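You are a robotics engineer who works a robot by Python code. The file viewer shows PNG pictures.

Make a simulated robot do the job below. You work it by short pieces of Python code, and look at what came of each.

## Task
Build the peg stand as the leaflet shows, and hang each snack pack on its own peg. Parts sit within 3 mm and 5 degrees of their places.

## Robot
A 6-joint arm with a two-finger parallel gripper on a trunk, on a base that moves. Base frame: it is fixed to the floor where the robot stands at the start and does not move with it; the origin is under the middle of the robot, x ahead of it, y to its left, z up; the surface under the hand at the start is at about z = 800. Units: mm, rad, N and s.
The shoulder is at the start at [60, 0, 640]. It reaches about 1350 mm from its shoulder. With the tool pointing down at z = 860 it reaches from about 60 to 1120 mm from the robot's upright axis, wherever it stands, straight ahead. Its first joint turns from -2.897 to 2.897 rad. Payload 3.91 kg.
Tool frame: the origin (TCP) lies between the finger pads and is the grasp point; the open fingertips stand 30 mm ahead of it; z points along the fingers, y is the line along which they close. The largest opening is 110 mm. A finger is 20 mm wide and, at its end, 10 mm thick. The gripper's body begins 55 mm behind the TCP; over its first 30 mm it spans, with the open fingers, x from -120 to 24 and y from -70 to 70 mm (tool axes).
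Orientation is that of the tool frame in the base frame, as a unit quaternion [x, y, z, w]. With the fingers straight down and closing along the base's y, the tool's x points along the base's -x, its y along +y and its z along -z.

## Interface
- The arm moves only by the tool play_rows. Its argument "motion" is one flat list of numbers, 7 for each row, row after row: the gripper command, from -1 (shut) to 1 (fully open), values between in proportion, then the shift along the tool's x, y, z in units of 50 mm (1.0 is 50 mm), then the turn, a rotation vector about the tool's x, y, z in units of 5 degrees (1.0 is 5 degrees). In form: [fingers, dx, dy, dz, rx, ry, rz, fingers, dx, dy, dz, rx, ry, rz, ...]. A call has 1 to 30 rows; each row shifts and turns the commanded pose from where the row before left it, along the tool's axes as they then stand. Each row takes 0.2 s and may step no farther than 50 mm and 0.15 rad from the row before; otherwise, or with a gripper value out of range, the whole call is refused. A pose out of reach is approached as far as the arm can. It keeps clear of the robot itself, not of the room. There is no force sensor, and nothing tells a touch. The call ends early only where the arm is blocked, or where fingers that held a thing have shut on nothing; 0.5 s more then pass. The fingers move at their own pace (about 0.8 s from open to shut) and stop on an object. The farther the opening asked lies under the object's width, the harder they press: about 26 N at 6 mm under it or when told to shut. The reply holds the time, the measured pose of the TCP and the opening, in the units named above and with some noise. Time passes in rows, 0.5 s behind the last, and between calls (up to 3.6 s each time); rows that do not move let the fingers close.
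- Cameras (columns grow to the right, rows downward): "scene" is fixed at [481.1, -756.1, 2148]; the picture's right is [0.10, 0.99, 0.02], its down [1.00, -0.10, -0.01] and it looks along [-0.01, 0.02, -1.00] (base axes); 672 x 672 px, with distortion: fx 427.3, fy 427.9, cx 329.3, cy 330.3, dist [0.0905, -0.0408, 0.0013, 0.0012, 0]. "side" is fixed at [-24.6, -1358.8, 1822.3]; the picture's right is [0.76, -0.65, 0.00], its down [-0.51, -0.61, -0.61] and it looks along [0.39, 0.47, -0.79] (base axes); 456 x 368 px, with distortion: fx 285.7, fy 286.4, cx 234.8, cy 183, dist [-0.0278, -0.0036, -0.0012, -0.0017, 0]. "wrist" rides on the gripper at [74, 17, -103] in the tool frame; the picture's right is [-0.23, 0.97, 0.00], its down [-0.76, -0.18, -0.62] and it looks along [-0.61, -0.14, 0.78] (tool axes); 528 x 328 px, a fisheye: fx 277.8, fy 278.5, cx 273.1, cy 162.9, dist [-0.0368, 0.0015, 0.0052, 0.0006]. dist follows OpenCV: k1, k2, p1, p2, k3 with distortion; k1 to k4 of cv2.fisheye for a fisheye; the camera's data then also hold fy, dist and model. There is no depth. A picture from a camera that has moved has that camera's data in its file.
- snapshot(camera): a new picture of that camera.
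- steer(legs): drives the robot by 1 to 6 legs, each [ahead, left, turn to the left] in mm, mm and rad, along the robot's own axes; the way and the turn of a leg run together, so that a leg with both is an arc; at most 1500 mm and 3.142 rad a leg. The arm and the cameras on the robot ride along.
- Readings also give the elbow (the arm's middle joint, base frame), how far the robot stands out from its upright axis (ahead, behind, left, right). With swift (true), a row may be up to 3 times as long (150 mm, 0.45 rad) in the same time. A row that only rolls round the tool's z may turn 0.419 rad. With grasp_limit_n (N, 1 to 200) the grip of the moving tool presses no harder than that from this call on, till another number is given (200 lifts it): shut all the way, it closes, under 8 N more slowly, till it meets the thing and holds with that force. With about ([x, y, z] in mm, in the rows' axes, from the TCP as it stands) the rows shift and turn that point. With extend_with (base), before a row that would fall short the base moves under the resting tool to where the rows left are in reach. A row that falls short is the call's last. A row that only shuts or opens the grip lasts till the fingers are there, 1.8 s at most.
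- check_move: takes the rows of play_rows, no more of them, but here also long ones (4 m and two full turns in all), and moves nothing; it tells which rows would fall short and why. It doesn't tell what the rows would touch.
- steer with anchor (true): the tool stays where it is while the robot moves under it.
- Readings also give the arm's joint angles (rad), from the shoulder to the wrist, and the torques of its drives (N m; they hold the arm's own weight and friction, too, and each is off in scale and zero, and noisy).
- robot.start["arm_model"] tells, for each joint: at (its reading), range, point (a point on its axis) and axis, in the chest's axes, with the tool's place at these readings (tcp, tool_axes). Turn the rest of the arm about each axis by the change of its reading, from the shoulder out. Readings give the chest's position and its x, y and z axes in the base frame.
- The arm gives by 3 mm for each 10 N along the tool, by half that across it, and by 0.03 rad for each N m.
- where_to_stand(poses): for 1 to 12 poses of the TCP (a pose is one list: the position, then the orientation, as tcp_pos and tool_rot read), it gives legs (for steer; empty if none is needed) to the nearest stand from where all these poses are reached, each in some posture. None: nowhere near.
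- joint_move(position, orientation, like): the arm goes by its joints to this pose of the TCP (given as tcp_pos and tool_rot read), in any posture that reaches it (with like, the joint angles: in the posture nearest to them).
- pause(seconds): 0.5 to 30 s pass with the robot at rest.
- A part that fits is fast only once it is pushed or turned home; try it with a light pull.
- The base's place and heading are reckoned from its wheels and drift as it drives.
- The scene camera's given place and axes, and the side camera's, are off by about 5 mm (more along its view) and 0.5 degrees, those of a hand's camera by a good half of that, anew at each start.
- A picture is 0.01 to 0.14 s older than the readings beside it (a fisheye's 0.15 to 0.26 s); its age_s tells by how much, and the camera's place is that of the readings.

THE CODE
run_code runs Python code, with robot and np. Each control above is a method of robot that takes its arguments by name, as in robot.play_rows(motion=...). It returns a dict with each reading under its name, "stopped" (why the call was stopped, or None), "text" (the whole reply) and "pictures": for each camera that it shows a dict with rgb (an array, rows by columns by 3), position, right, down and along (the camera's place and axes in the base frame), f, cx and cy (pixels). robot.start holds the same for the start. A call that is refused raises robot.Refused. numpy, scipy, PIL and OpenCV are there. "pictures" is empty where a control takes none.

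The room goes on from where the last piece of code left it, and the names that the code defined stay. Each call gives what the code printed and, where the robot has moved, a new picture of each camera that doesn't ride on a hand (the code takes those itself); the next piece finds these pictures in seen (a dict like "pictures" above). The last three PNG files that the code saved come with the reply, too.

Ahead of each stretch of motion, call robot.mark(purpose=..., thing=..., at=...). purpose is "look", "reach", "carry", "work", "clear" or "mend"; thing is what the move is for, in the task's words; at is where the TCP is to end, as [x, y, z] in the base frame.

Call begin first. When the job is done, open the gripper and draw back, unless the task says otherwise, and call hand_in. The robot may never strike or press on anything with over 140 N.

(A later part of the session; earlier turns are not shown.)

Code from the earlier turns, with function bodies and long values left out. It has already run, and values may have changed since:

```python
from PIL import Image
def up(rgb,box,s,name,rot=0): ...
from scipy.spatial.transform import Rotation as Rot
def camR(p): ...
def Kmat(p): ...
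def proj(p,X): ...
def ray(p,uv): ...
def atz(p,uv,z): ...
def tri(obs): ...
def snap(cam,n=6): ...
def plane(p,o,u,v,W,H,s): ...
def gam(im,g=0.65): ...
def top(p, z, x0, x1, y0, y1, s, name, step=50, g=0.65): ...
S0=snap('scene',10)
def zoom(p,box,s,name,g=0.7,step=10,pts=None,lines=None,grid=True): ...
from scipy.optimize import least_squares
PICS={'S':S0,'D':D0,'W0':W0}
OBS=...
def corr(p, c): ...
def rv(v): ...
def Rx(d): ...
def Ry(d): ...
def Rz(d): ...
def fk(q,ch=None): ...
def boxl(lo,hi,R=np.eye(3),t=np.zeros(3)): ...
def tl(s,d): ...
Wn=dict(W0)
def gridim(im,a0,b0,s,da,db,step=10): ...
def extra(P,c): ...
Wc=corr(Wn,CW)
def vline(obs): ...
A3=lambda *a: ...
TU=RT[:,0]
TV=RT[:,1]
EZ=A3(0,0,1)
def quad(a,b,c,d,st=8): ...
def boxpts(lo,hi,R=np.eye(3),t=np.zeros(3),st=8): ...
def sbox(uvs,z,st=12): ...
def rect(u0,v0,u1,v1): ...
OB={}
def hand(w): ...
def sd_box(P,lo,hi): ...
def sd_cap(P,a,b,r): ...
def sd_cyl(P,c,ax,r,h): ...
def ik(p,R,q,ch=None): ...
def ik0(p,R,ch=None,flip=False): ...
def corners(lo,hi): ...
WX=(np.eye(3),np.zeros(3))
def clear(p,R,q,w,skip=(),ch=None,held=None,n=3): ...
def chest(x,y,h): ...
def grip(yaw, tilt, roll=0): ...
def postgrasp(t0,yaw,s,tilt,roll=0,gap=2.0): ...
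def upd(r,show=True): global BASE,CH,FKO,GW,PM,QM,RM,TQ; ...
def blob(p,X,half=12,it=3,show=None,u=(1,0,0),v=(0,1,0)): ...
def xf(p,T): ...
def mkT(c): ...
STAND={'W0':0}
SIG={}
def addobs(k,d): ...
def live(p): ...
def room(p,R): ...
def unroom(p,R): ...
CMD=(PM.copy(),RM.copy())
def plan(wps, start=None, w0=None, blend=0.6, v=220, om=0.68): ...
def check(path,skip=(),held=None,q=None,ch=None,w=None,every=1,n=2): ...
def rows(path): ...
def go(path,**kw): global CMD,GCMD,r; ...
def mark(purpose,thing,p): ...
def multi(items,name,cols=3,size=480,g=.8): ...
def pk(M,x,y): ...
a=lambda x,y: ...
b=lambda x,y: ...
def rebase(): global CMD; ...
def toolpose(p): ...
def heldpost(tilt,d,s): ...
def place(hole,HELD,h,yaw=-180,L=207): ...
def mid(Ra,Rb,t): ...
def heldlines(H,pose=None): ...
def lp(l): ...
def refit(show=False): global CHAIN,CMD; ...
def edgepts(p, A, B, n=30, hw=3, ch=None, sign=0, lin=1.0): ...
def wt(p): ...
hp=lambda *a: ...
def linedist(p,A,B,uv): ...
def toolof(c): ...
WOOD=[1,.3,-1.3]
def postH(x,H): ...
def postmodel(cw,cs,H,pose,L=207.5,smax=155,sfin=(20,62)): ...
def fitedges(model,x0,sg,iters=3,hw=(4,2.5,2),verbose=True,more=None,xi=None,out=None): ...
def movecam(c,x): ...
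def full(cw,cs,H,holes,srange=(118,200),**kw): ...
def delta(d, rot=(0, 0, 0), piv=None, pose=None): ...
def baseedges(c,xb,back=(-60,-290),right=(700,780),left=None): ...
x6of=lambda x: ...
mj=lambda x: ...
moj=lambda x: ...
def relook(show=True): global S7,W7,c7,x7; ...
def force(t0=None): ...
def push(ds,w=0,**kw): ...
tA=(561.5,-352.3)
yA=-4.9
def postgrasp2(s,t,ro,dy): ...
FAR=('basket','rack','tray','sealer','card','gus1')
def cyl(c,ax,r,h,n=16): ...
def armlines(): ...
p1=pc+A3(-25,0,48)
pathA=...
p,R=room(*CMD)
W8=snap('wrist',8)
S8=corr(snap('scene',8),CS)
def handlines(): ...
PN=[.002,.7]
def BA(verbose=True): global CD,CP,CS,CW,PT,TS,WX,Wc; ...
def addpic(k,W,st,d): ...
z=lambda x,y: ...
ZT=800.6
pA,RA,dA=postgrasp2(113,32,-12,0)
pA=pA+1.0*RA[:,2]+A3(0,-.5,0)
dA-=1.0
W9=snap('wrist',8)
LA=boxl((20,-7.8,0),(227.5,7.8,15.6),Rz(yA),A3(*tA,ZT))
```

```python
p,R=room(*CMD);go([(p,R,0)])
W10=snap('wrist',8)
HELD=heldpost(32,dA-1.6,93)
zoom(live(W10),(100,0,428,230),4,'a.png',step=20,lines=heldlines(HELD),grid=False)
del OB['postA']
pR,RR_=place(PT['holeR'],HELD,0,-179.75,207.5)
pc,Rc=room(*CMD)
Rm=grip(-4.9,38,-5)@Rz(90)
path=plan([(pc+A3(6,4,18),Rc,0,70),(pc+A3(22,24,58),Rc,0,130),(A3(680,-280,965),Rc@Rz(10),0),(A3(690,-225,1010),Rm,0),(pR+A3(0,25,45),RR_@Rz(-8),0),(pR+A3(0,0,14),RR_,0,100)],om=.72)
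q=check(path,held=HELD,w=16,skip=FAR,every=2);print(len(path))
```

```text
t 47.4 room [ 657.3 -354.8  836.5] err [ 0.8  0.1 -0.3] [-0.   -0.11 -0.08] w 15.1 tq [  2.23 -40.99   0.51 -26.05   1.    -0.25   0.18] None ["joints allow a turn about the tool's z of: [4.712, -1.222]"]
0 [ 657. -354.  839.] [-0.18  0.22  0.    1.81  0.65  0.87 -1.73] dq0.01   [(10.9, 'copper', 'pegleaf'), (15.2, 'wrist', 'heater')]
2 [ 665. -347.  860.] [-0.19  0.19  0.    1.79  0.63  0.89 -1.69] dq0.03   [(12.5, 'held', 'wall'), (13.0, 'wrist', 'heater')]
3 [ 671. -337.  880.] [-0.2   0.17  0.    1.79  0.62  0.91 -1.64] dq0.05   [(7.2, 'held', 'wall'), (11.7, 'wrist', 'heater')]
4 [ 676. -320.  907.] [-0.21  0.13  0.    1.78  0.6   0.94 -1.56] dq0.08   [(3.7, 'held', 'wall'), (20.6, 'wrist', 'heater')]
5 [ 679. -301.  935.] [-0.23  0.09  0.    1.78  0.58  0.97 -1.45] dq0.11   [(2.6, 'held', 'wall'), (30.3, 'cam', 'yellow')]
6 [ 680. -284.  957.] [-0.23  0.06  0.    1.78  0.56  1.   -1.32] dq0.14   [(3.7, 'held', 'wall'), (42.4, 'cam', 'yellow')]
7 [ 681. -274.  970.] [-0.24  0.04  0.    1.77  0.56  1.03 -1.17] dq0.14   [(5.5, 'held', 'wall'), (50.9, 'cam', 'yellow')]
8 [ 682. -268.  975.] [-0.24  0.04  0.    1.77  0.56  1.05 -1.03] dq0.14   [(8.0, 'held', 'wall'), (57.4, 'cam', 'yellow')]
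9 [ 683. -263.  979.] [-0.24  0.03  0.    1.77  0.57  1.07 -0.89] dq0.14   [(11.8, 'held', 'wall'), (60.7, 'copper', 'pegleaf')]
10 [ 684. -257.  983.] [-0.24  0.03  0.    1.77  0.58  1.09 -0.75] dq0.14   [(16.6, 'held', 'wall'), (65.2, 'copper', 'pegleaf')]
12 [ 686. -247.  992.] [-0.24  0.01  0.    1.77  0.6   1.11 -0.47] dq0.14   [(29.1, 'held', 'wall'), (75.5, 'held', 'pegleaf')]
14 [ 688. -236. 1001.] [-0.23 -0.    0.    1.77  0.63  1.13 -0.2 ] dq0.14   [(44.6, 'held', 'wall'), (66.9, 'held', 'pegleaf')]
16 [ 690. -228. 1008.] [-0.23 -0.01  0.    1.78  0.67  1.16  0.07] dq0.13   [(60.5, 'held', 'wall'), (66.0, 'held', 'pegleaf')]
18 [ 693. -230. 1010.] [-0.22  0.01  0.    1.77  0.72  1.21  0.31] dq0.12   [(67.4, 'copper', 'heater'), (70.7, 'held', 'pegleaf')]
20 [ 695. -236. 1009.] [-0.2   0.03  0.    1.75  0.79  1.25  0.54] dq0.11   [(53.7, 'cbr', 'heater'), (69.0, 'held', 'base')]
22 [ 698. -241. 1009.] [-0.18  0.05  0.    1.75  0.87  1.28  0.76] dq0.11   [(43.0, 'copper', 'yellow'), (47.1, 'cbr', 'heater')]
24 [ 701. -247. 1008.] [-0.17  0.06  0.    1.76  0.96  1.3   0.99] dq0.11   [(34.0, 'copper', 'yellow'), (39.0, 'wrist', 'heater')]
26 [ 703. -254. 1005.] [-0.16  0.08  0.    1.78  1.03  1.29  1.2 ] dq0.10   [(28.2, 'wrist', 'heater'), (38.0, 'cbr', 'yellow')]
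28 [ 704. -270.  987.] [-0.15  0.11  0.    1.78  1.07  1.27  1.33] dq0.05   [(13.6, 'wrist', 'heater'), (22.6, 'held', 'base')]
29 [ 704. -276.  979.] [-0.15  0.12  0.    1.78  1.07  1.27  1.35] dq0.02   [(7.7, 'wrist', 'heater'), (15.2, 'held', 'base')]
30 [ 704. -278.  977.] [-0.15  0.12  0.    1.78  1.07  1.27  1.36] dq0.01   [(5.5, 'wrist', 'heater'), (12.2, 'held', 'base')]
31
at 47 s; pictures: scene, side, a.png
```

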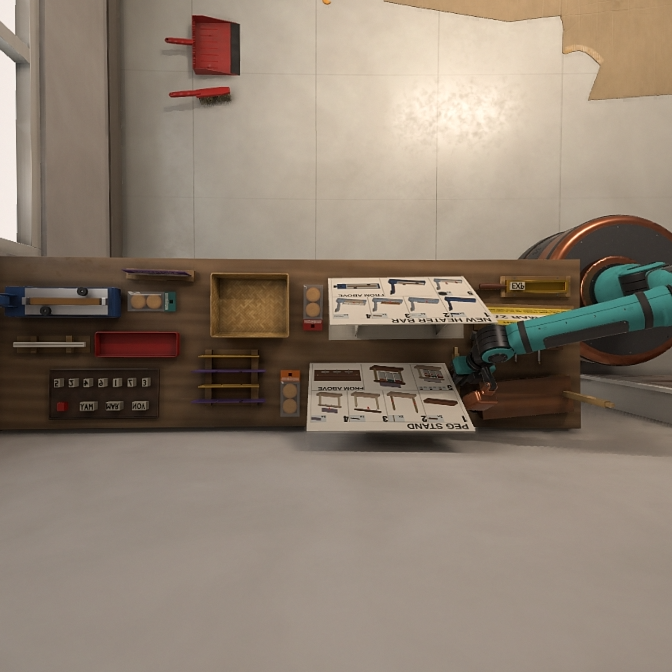

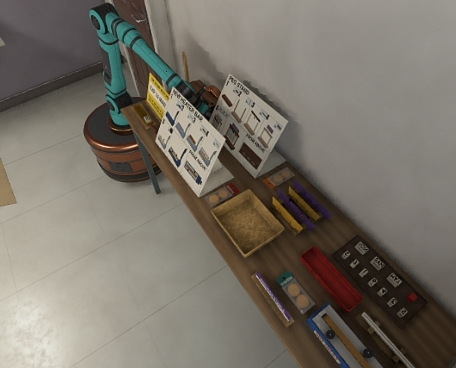

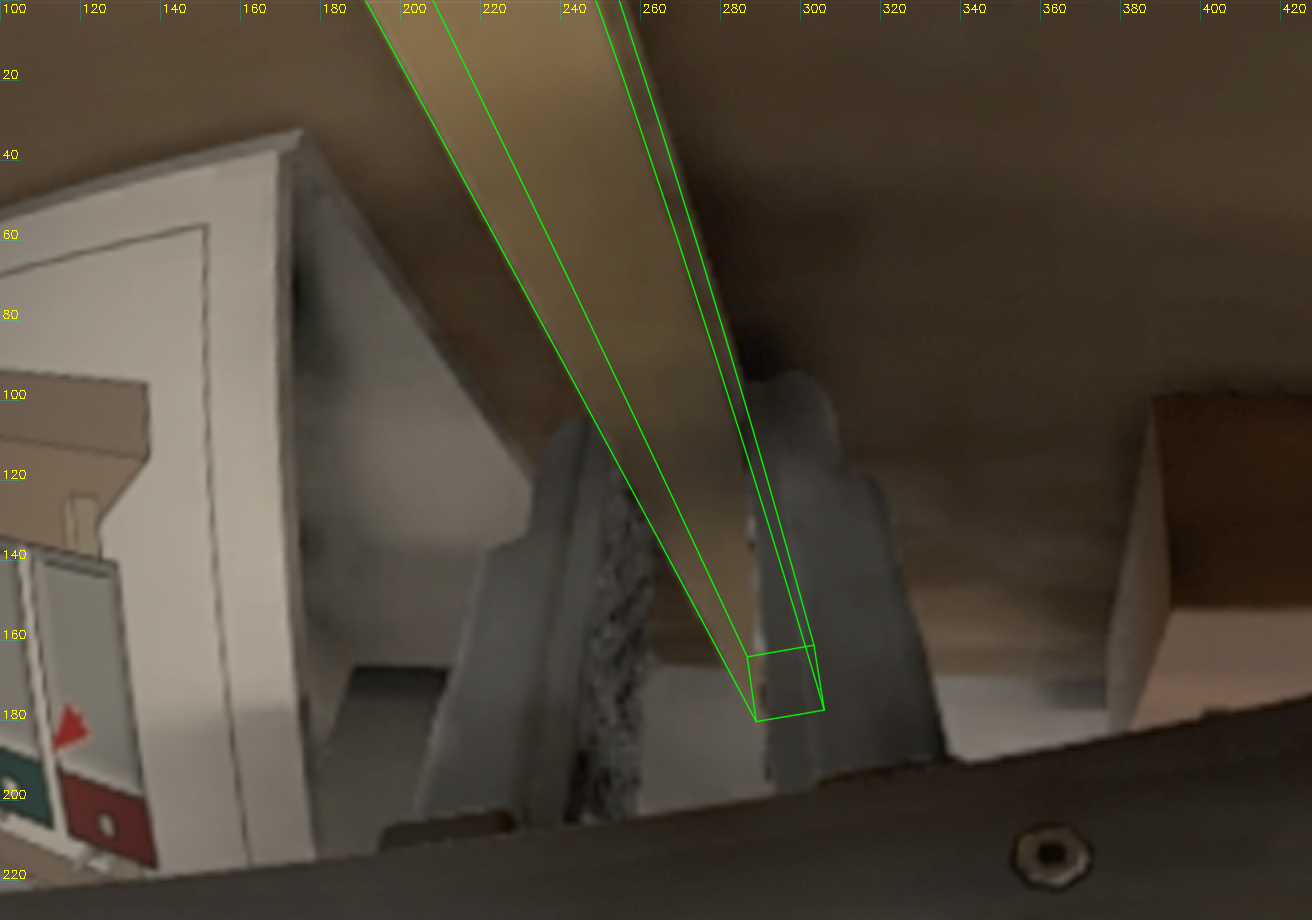

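```python
_sd_cyl=sd_cyl
def sd_cyl(P,c,ax,r,h): return _sd_cyl(P,c,ax,40.5,42)
path=plan([(pc+A3(4,5,18),Rc,0,70),(pc+A3(15,34,55),Rc,0,130),(A3(670,-275,965),Rc@Rz(14),0),(A3(688,-225,1010),Rm,0),(pR+A3(0,25,42),RR_@Rz(-8),0),(pR+A3(0,0,7),RR_,0,100)],om=.73)
q=check(path,held=HELD,w=16,skip=FAR,every=4);print(len(path))
check(plan([(pR-32*EZ,RR_,0)],start=path[-1][:2]),q=q,w=16,skip=FAR)
```

```text
0 [ 657. -354.  839.] [-0.18  0.22  0.    1.81  0.65  0.87 -1.73] dq0.01   [(11.0, 'copper', 'pegleaf'), (19.6, 'held', 'wall')]
4 [ 669. -315.  903.] [-0.21  0.12  0.    1.8   0.6   0.93 -1.57] dq0.09   [(11.3, 'held', 'wall'), (15.2, 'cam', 'yellow')]
5 [ 671. -296.  932.] [-0.21  0.08  0.    1.8   0.58  0.97 -1.44] dq0.13   [(11.8, 'held', 'wall'), (21.2, 'cam', 'yellow')]
8 [ 674. -264.  975.] [-0.22  0.03  0.    1.78  0.57  1.05 -0.99] dq0.14   [(18.2, 'held', 'wall'), (52.0, 'cam', 'yellow')]
12 [ 681. -244.  993.] [-0.23  0.01  0.    1.78  0.61  1.12 -0.44] dq0.14   [(37.0, 'held', 'wall'), (70.8, 'held', 'pegleaf')]
16 [ 688. -228. 1008.] [-0.23 -0.01  0.    1.78  0.67  1.16  0.1 ] dq0.13   [(64.7, 'held', 'wall'), (65.6, 'held', 'pegleaf')]
20 [ 694. -236. 1008.] [-0.2   0.03  0.    1.76  0.8   1.26  0.56] dq0.11   [(50.3, 'cbr', 'heater'), (64.1, 'copper', 'yellow')]
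24 [ 700. -247. 1006.] [-0.17  0.07  0.    1.77  0.97  1.29  1.01] dq0.11   [(33.7, 'copper', 'yellow'), (41.9, 'wrist', 'heater')]
28 [ 704. -271.  980.] [-0.15  0.11  0.    1.79  1.07  1.27  1.32] dq0.04   [(14.3, 'wrist', 'heater'), (15.9, 'held', 'base')]
29 [ 704. -276.  973.] [-0.15  0.12  0.    1.79  1.08  1.26  1.34] dq0.02   [(8.2, 'held', 'base'), (9.2, 'wrist', 'heater')]
30 [ 704. -278.  970.] [-0.15  0.13  0.    1.79  1.08  1.26  1.35] dq0.01   [(5.2, 'held', 'base'), (7.5, 'wrist', 'heater')]
31
0 [ 704. -278.  962.] [-0.15  0.13  0.    1.8   1.08  1.25  1.34] dq0.01   [(8.1, 'wrist', 'heater'), (28.3, 'cbr', 'yellow')]
1 [ 704. -278.  950.] [-0.15  0.14  0.    1.82  1.09  1.24  1.32] dq0.02   [(9.6, 'wrist', 'heater'), (31.7, 'cbr', 'yellow')]
2 [ 704. -278.  938.] [-0.15  0.14  0.    1.83  1.09  1.23  1.3 ] dq0.02   [(11.6, 'wrist', 'heater'), (33.9, 'wrist', 'yellow')]
3 [ 704. -278.  931.] [-0.15  0.15  0.    1.84  1.1   1.23  1.28] dq0.01   [(13.1, 'wrist', 'heater'), (27.4, 'wrist', 'yellow')]
at 47 s; pictures: none, as the robot has not moved
```

```python
path=plan([(pc+A3(4,5,18),Rc,0,80),(pc+A3(15,34,55),Rc,0,150),(A3(670,-275,965),Rc@Rz(14),0),(A3(688,-225,1010),Rm,0),(pR+A3(0,25,42),RR_@Rz(-12),0),(pR+A3(0,0,7),RR_,0,100)],om=.735)
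print(len(path));assert len(path)<=30
mark('carry','second post',pR)
go(path)
W11=snap('wrist',8);S11=corr(snap('scene',10),CS);D11=corr(snap('side',8),CD);c11=live(W11)
zoom(c11,(0,0,528,250),2.8,'a.png',step=20,lines=heldlines(HELD),pts=[PT['holeR'],PT['holeL'],PT['Bbr'],PT['PFl']],grid=False)
zoom(c11,(240,120,360,210),10,'b.png',grid=False)
zoom(S11,(460,300,560,420),10,'c.png',lines=armlines(),pts=[PT['holeR']],grid=False)
```

```text
30
t 53.9 room [ 703.7 -277.8  968.9] err [-0.1  0.7 -0.6] [0.17 0.   0.32] w 15.1 tq [  1.65 -34.65   0.64 -26.73   1.4    0.14   0.18] None ["joints allow a turn about the tool's z of: [1.571, -4.363]"]
at 54 s; pictures: scene, side, a.png, b.png, c.png
```

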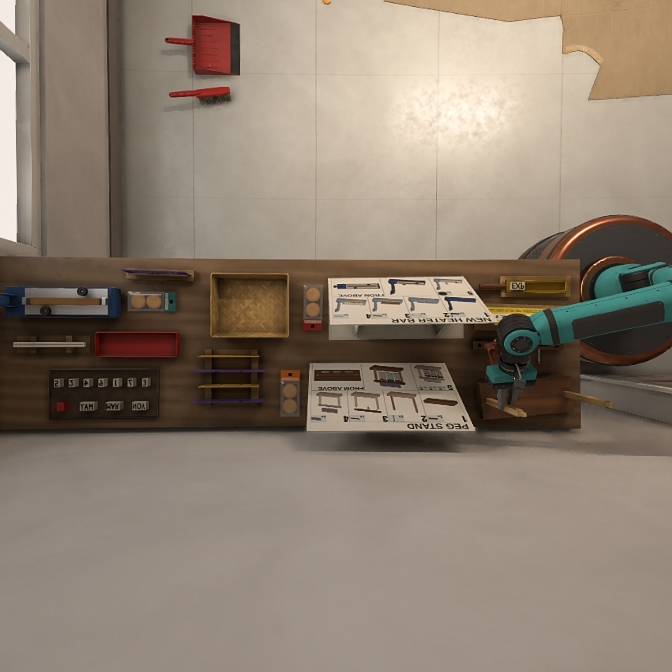

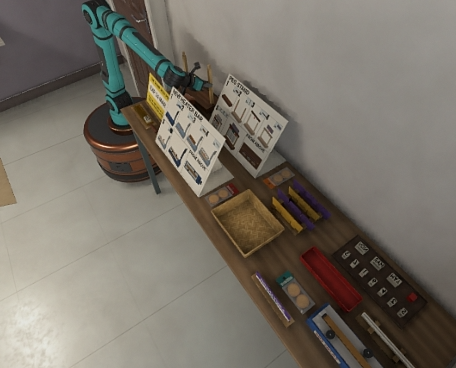

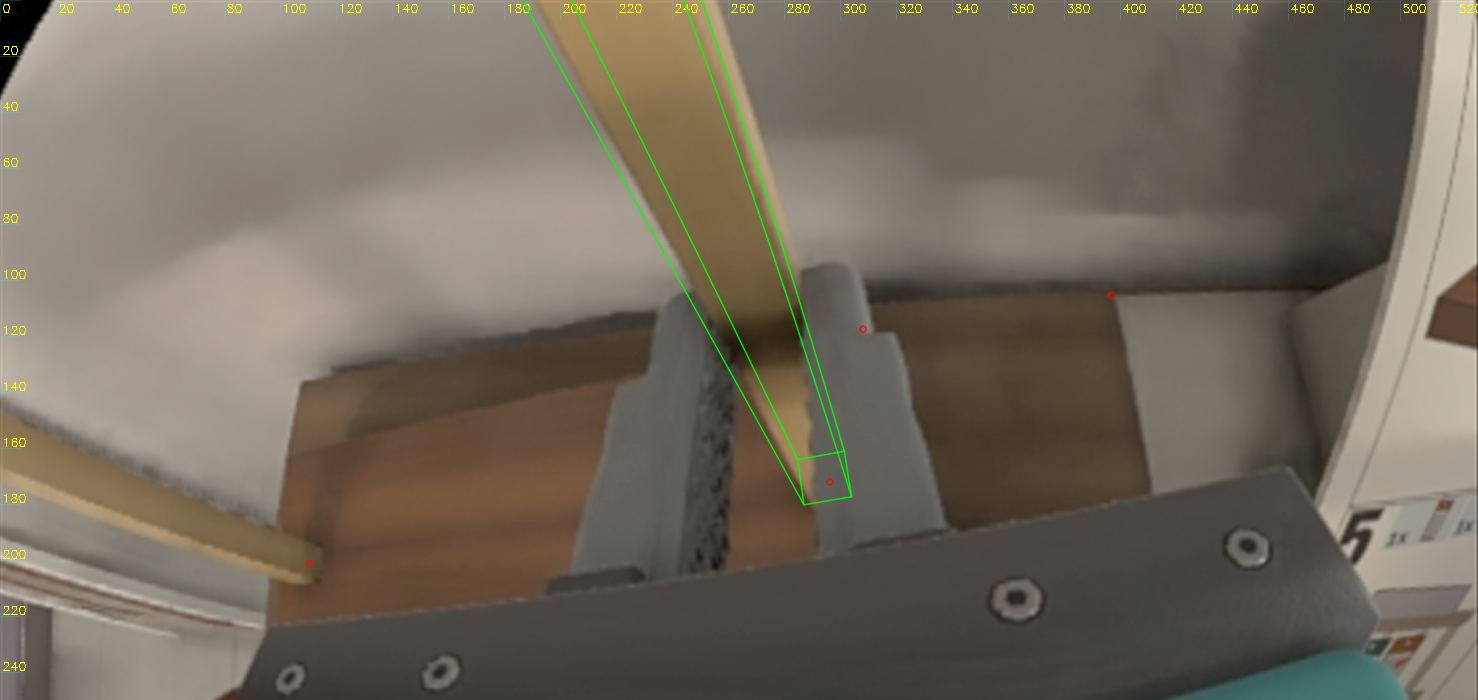

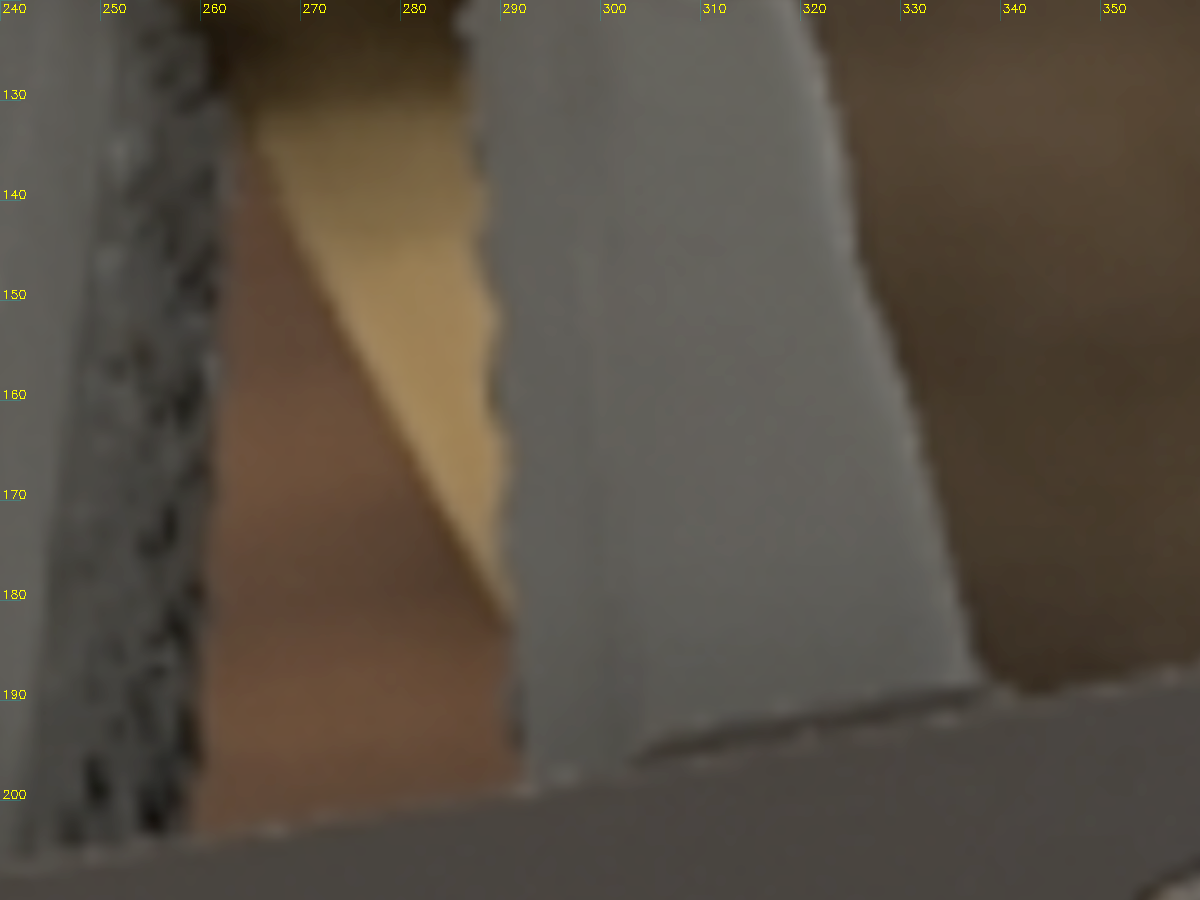

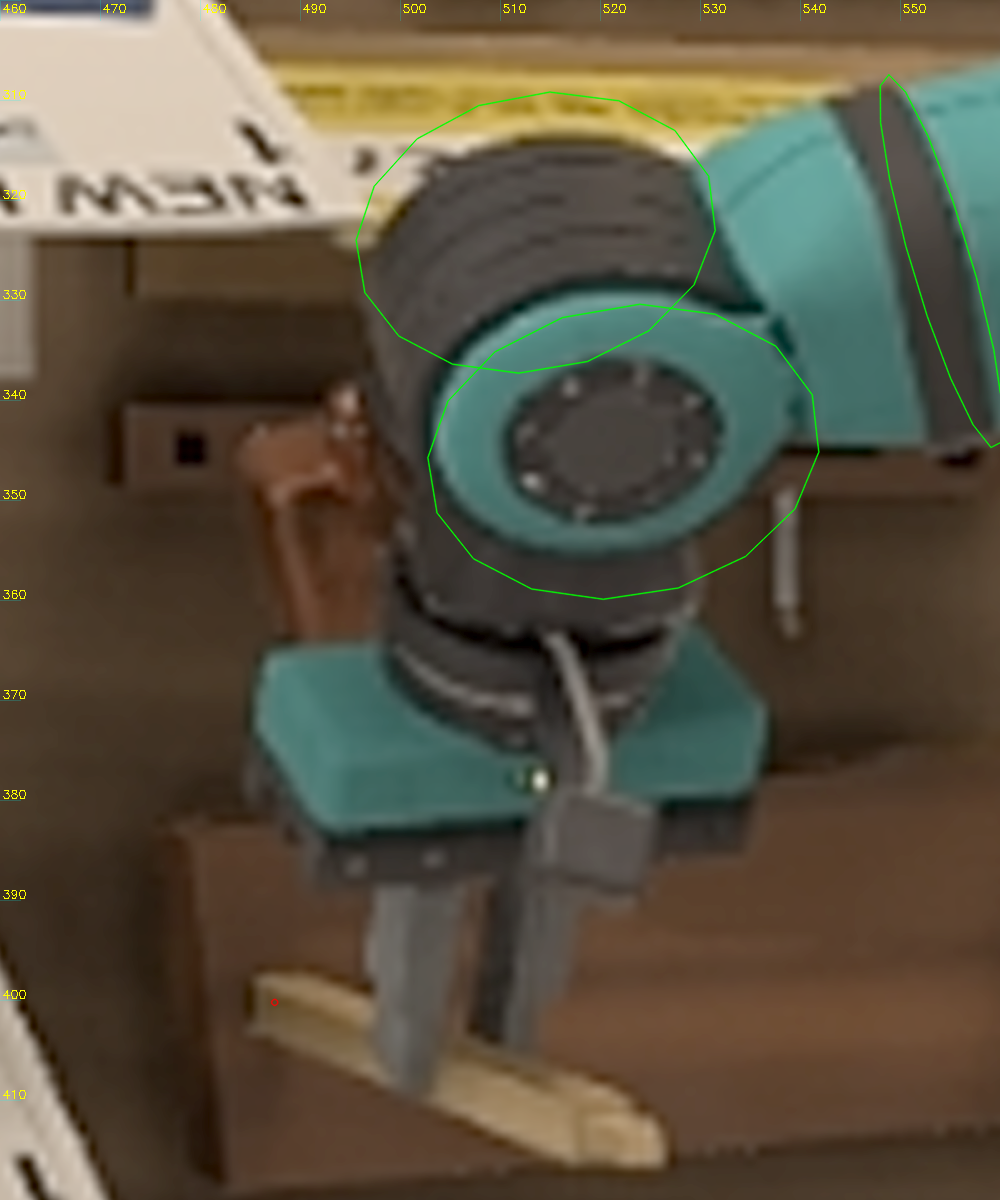

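```python
def recorr(p,raw,c): q=corr(raw,c);q['rgb']=p['rgb'];return q
print(blob(recorr(S8,S0,CS),PT['holeR'],12),blob(CP['S'],PT['holeR'],12),PT['holeR'])
def footedge(c,xe,a=(5,90)):
    P=lambda t:A3(799.4,-405.7,803)-t*TU+(xe[0]+xe[1]*t/100)*TV
    return [(c,P(a[0]),P(a[1]),25,None,.4)]
uv5={k:OBS[k]['W5'] for k in('holeL','holeR')}
def mk2(cw,cs):
    def pp(x):
        c=movecam(cw,x[10:16]);pose=toolof(c);Hh=postH(x,HELD);return c,pose[1]@Hh[2],pose[0]+pose[1]@Hh[3]
    def model(x):
        c,R,o=pp(x);P=lambda *a:o+R@A3(*a);h=x[6]/2;g=h+x[16];LL=207.5;c5=movecam(CP['W5'],x[17:23])
        E=[(c,P(118,-h,h),P(185,-h,h),25,None,.4),(c,P(5,-h,h),P(75,-h,h),30,None,.4),(c,P(5,h,-h),P(85,h,-h),30,WOOD,.7)]
        E+=[(cs,P(160,-g,g),P(195,-g,g),8,None,.25),(cs,P(135,g,-g),P(195,g,-g),14,None,.25),(cs,P(5,g,-g),P(90,g,-g),20,None,.25),(cs,P(3,-g,g),P(45,-g,g),10,None,.25)]
        E+=baseedges(c,x[23:27],back=(-40,-190),right=None,left=(750,780))+footedge(c,x[27:29])
        E+=baseedges(c5,x[23:27],back=(-125,-290),right=(712,780),left=(704,712))+footedge(c5,x[27:29])
        return E
    def more(x):
        c5=movecam(CP['W5'],x[17:23]);return np.concatenate([(proj(c5,PT[k])-uv)/.2 for k,uv in uv5.items()])
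    def out(x):
        c,R,o=pp(x);return np.r_[o+R[:,0]*207.5-PT['holeR'],np.degrees(Rot.from_matrix(R@(Rz(180.25)@Ry(90)).T).as_rotvec())]
    return model,more,out
m,mo,ou=mk2(c11,S11)
X2=np.zeros(29);X2[6]=15.7;X2[16]=-.22
SG2=[1.5,1,2,.4,1,.4,.15,1,1,1]+[1.5]*3+[.3]*3+[.2]+[1.5]*3+[.3]*3+[.5,.5,.5,.15,1.5,1]
x11=fitedges(m,X2,SG2,more=mo,out=ou,hw=(6,2.5,2))
E=m(x11)
zoom(movecam(c11,x11[10:16]),(60,0,460,230),3.5,'a.png',grid=False,lines=[e[1:3] for e in E[:3]+E[7:10]],pts=[PT['holeL'],PT['holeR']])
zoom(S11,(475,385,535,425),20,'b.png',lines=[e[1:3] for e in E[3:7]],pts=[PT['holeR']],grid=False)
```

```text
((np.float64(487.33), np.float64(400.26)), np.float64(16.242947187420555), array([ 731.63, -278.64,  830.71])) ((np.float64(487.33), np.float64(400.34)), np.float64(16.299284237863535), array([ 731.87, -278.64,  830.71])) [ 731.55 -278.34  830.71]
x [ 0.01  0.09  2.03  0.04  0.56 -0.   15.78  0.   -0.   -0.    2.05  0.2  -2.39  0.07  0.24 -0.28 -0.12 -0.05  0.62 -0.2  -0.13  0.01 -0.01  0.16 -0.1   0.02
  0.03  0.02 -0.32] 
sd [1.5  0.2  0.77 0.39 0.26 0.1  0.13 1.   1.   1.   0.57 0.93 0.85 0.19 0.23 0.16 0.1  0.83 0.83 0.73 0.19 0.22 0.08 0.24 0.32 0.31 0.14 0.65 0.39]
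res [(-0.05, 0.08), (0.01, 0.43), (0.13, 0.65), (0.09, 0.02), (-0.01, 0.06), (0.01, 0.1), (0.02, 0.71), (0.12, 0.46), (-0.13, 0.56), (0.04, 0.4), (0.01, 0.58), (0.04, 0.39), (0.07, 0.46), (-0.02, 0.12)] [ 0.1  -0.3  -0.24  0.03]
out [-1.1  -1.61  4.15  0.04 -0.19 -0.19] sd [0.46 0.72 1.7  0.21 0.16 0.43]
at 54 s; pictures: a.png, b.png
```

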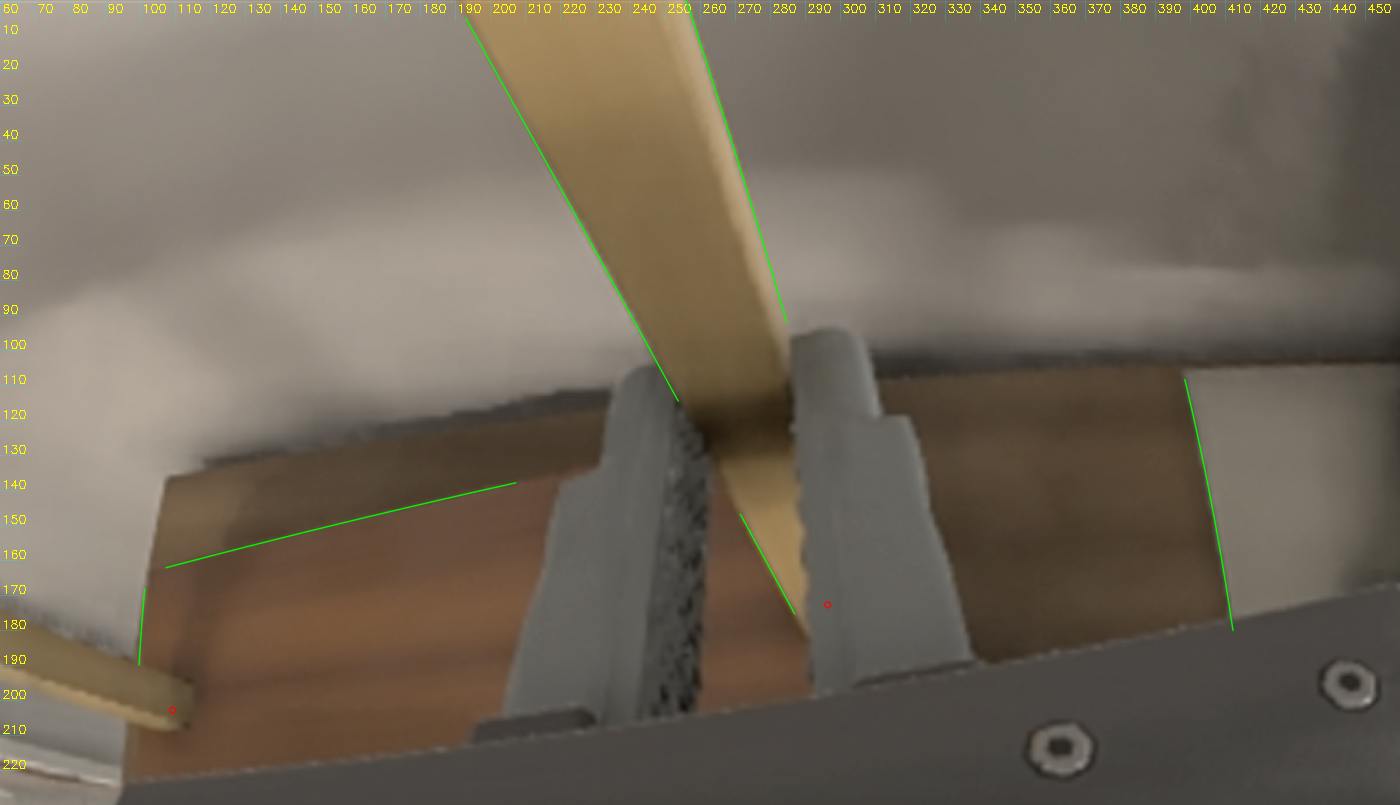

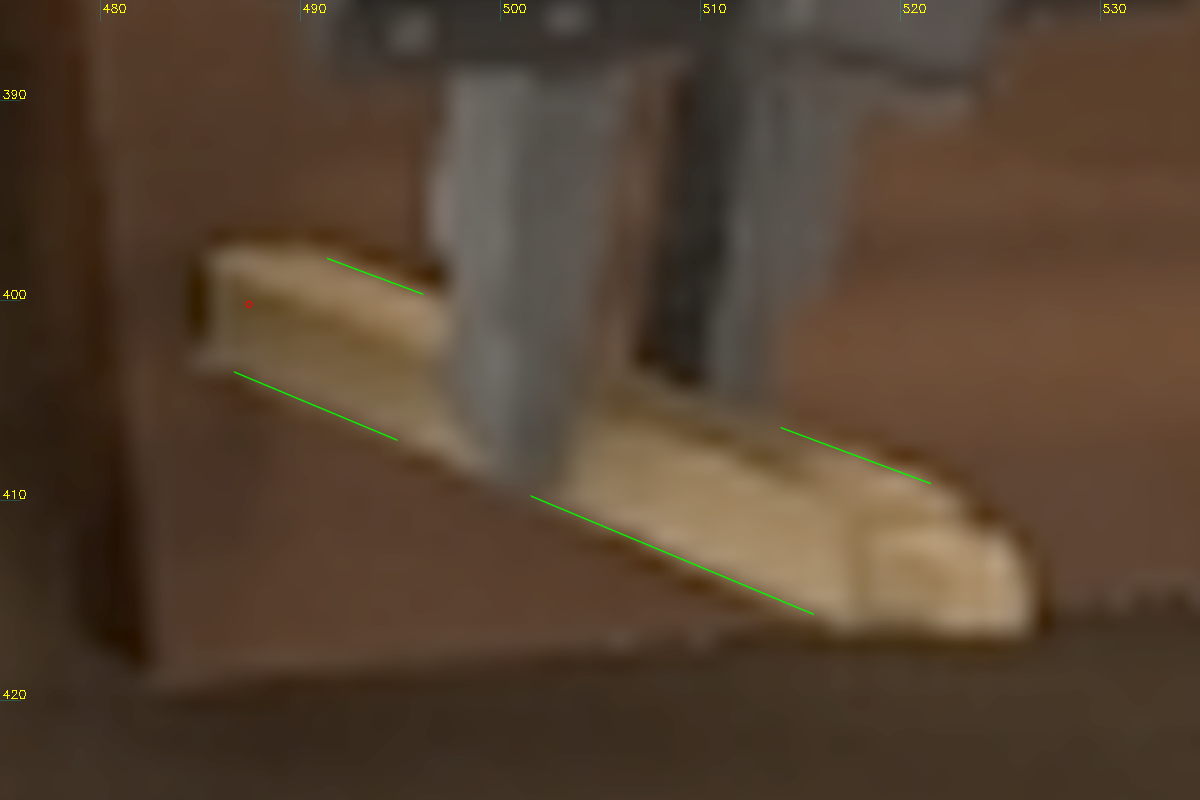

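```python
def m2(x):
    E=m(x);c=E[0][0];HL=PT['holeL']
    return E[:8]+E[9:]+[(c,HL+A3(-5,-8,0),HL+A3(6,-8,0),8,[-.6,1,-.3],.4)]
x11b=fitedges(m2,X2,SG2,more=mo,out=ou,hw=(3,2.5,2),xi=x11)
c=movecam(c11,x11b[10:16])
sq=lambda C,h:[(C+A3(*a,0)*h,C+A3(*b,0)*h) for a,b in(((1,1),(1,-1)),((1,-1),(-1,-1)),((-1,-1),(-1,1)),((-1,1),(1,1)))]
i1=zoom(c,(270,160,310,200),16,None,grid=False,lines=sq(PT['holeR'],8.1));i2=zoom(c,(270,160,310,200),16,None,grid=False)
Image.fromarray(np.hstack([i1,i2])).save('a.png')
zoom(c,(70,125,150,225),10,'b.png',grid=False,lines=sq(PT['holeL'],8.1)+[e[1:3] for e in baseedges(c,x11b[23:27],back=(-29,-100),right=None,left=(700,786))])
```

```text
x [ 0.01 -0.04  1.49  0.12  0.69 -0.04 15.87 -0.    0.    0.    1.33  0.09 -0.84  0.27  0.26 -0.15 -0.14 -0.03  0.46 -0.15 -0.1   0.01  0.    0.2  -0.07 -0.05
  0.03  0.23 -0.47] 
sd [1.5  0.21 0.84 0.4  0.25 0.09 0.15 1.   1.   1.   0.61 0.98 0.7  0.21 0.22 0.16 0.1  0.83 0.81 0.72 0.19 0.22 0.08 0.24 0.32 0.31 0.14 0.63 0.39]
res [(-0.02, 0.08), (-0.02, 0.37), (0.06, 0.66), (0.05, 0.02), (0.0, 0.06), (0.0, 0.09), (-0.0, 0.53), (0.02, 0.5), (0.04, 0.39), (0.03, 0.58), (0.05, 0.39), (0.04, 0.47), (-0.04, 0.12), (-0.01, 0.47)] [ 0.02 -0.25 -0.16  0.19]
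out [-0.83 -0.93  5.69  0.28 -0.3  -0.14] sd [0.44 0.66 1.64 0.23 0.16 0.44]
at 54 s; pictures: a.png, b.png
```

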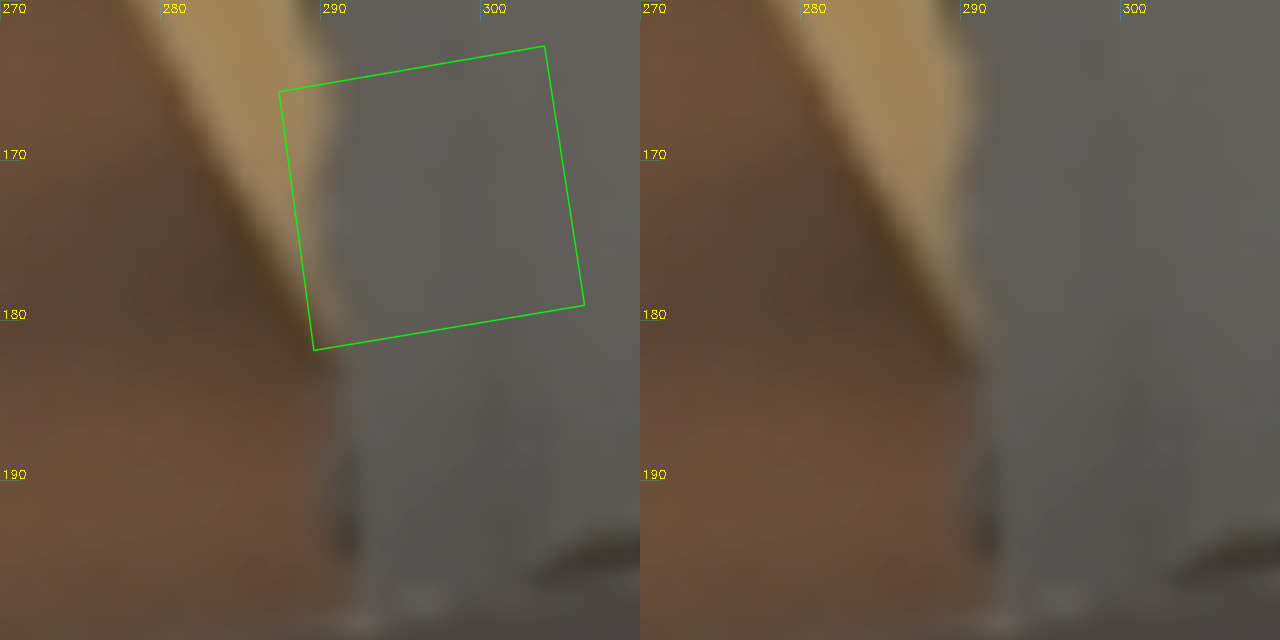

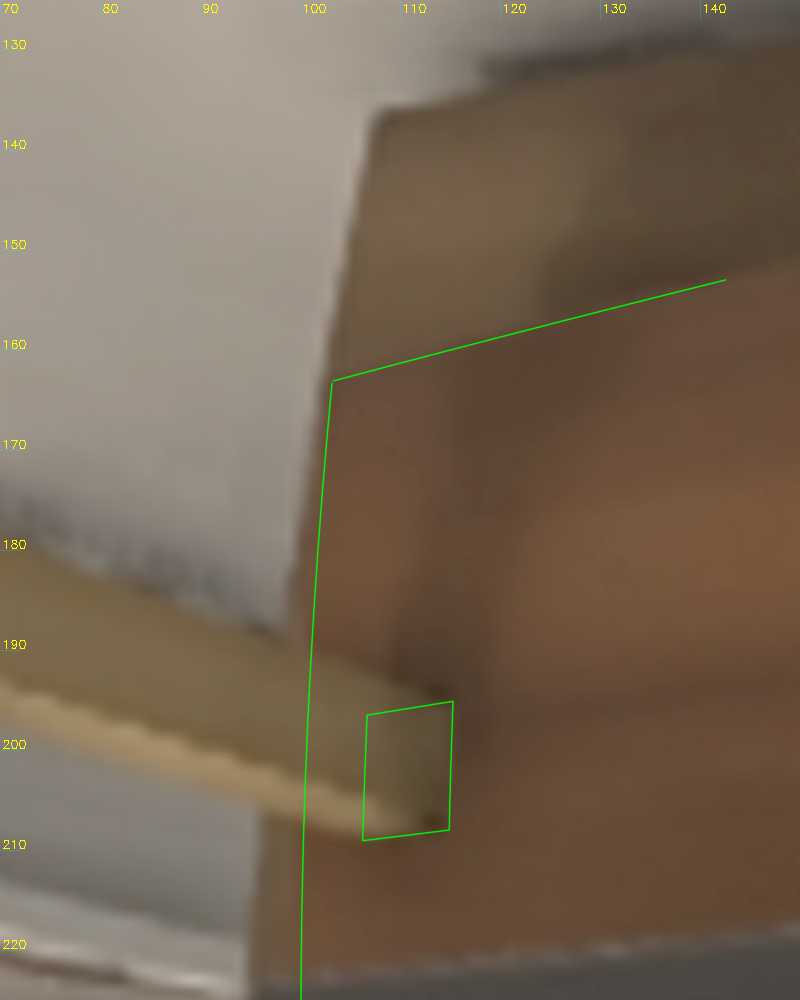

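```python
mark('work','second post',room(*CMD)[0]-30*EZ)
TQ0=TQ.copy()
push([(1,.9,-1.5),(1,.9,-4.5),(1,.9,-7),(1,.9,-9.5)])
def relook2():
    global W12,S12,x12
    W12=snap('wrist',8);S12=corr(snap('scene',10),CS)
    m,mo,ou=mk2(live(W12),S12)
    def m2(x):
        E=m(x);c=E[0][0];HL=PT['holeL']
        return E[:8]+E[9:]+[(c,HL+A3(-5,-8,0),HL+A3(6,-8,0),8,[-.6,1,-.3],.4)]
    x12=fitedges(m2,X2,SG2,more=mo,out=ou,hw=(3,2.5,2),xi=x11b,verbose=False)
    zoom(live(W12),(60,0,460,230),3,'a.png',grid=False)
    zoom(S12,(475,385,535,425),16,'b.png',grid=False)
relook2()
```

```text
t 55.1 room [ 704.7 -277.7  960.3] err [-0.1 -0.2  0.3] [-0.08  0.01  0.06] w 15.0 tq [  2.34 -34.98   0.76 -26.15   1.14   0.34   0.34] None ["joints allow a turn about the tool's z of: [1.571, -4.189]"]
force on hand [ 1.6 -1.2  0.2]
out [ 0.88  0.21 -1.25  0.44 -0.7  -0.13] sd [0.44 0.67 1.66 0.26 0.17 0.44]
at 55 s; pictures: scene, side, a.png, b.png
```

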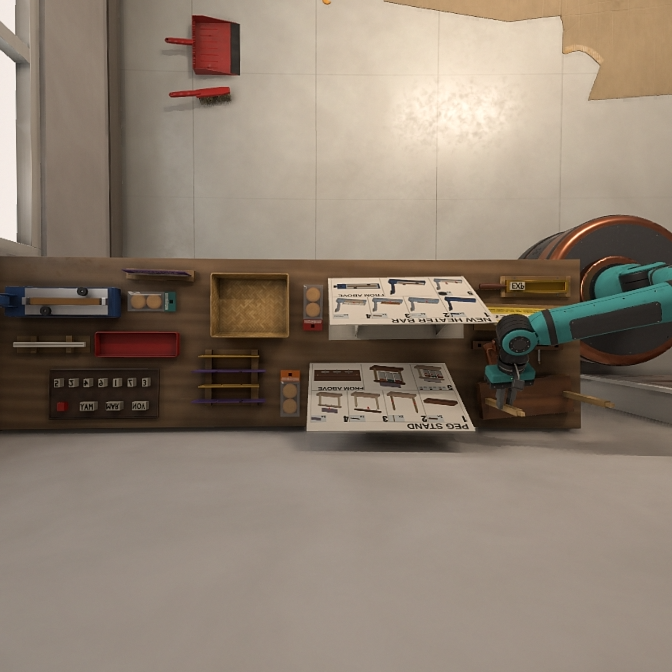

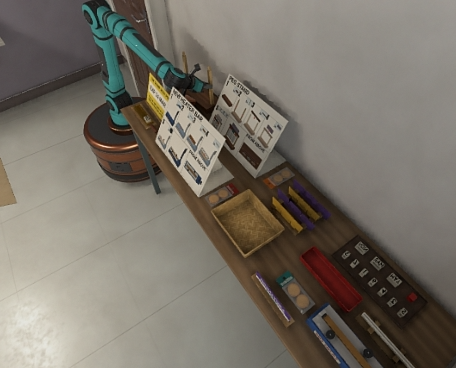

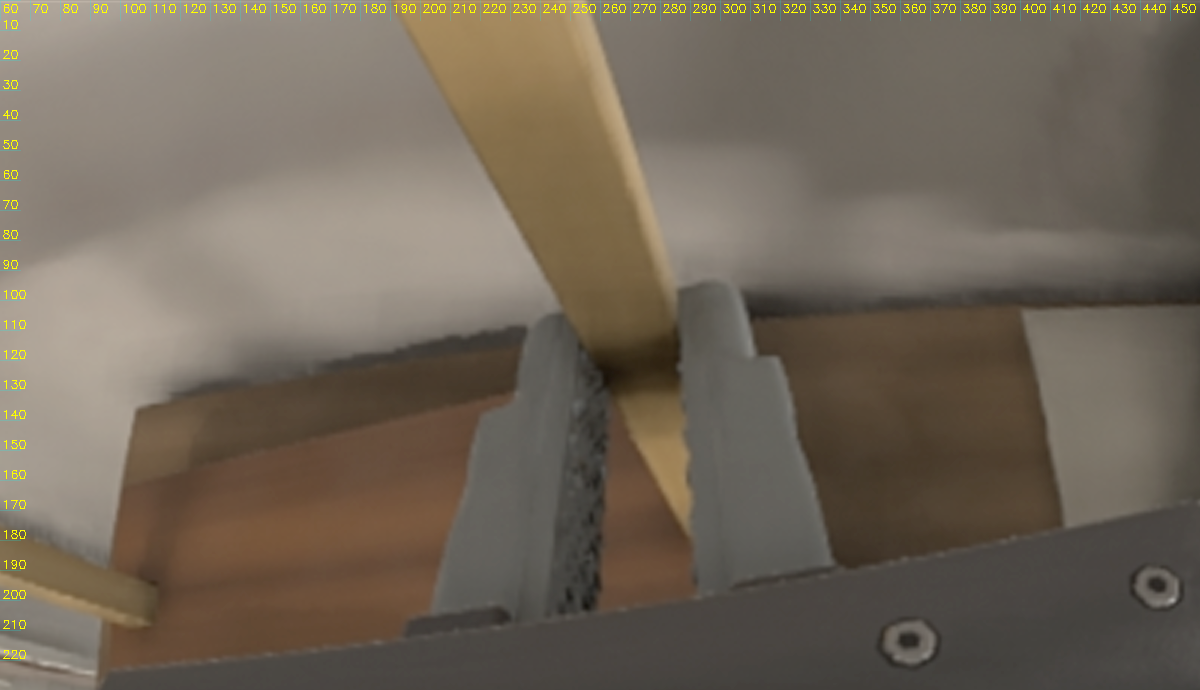

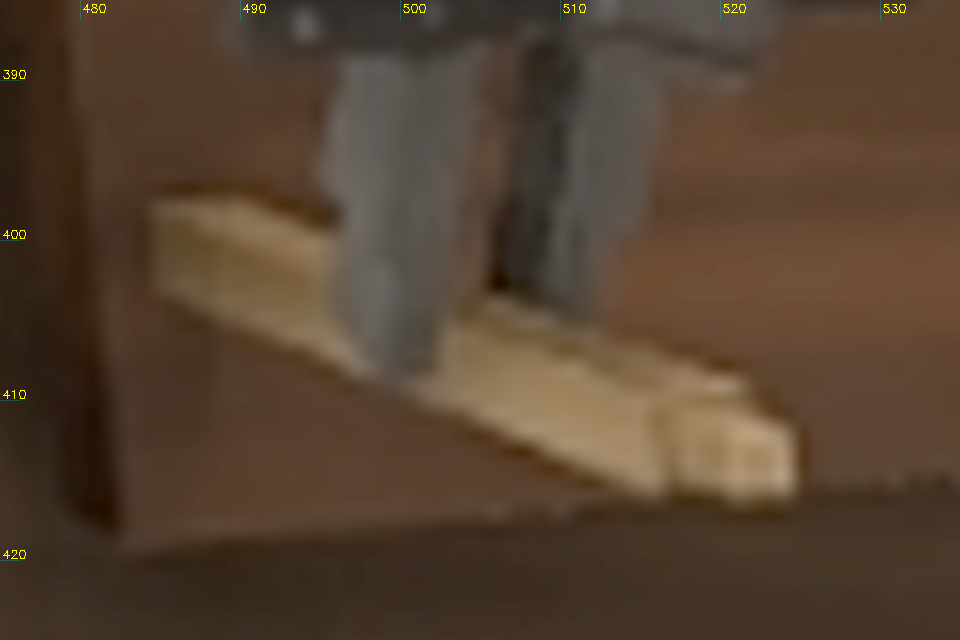

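```python
push([-2,-4])
if force()[2]<4:
    push([-4,-9,-14,-18,-20])
relook2()
```

```text
t 55.7 room [ 704.6 -277.5  956.1] err [-0.2  0.   0.1] [-0.03  0.01  0.21] w 15.0 tq [  2.33 -34.99   0.64 -25.49   1.28   0.32   0.21] None ["joints allow a turn about the tool's z of: [1.571, -4.189]"]
force on hand [ 1.6 -1.5  0.6]
t 56.9 room [ 703.3 -278.3  942.6] err [-1.5 -0.7  6.6] [-0.14 -0.5   0.16] w 15.0 tq [  1.85 -23.28   0.41 -15.4   -0.96  -0.27   0.22] None ["joints allow a turn about the tool's z of: [1.571, -4.189]"]
force on hand [ 0.4 -2.  17.4]
out [  1.08  -0.   -20.4   -0.07  -0.69  -0.03] sd [0.44 0.65 1.62 0.24 0.17 0.44]
at 57 s; pictures: scene, side, a.png, b.png
```

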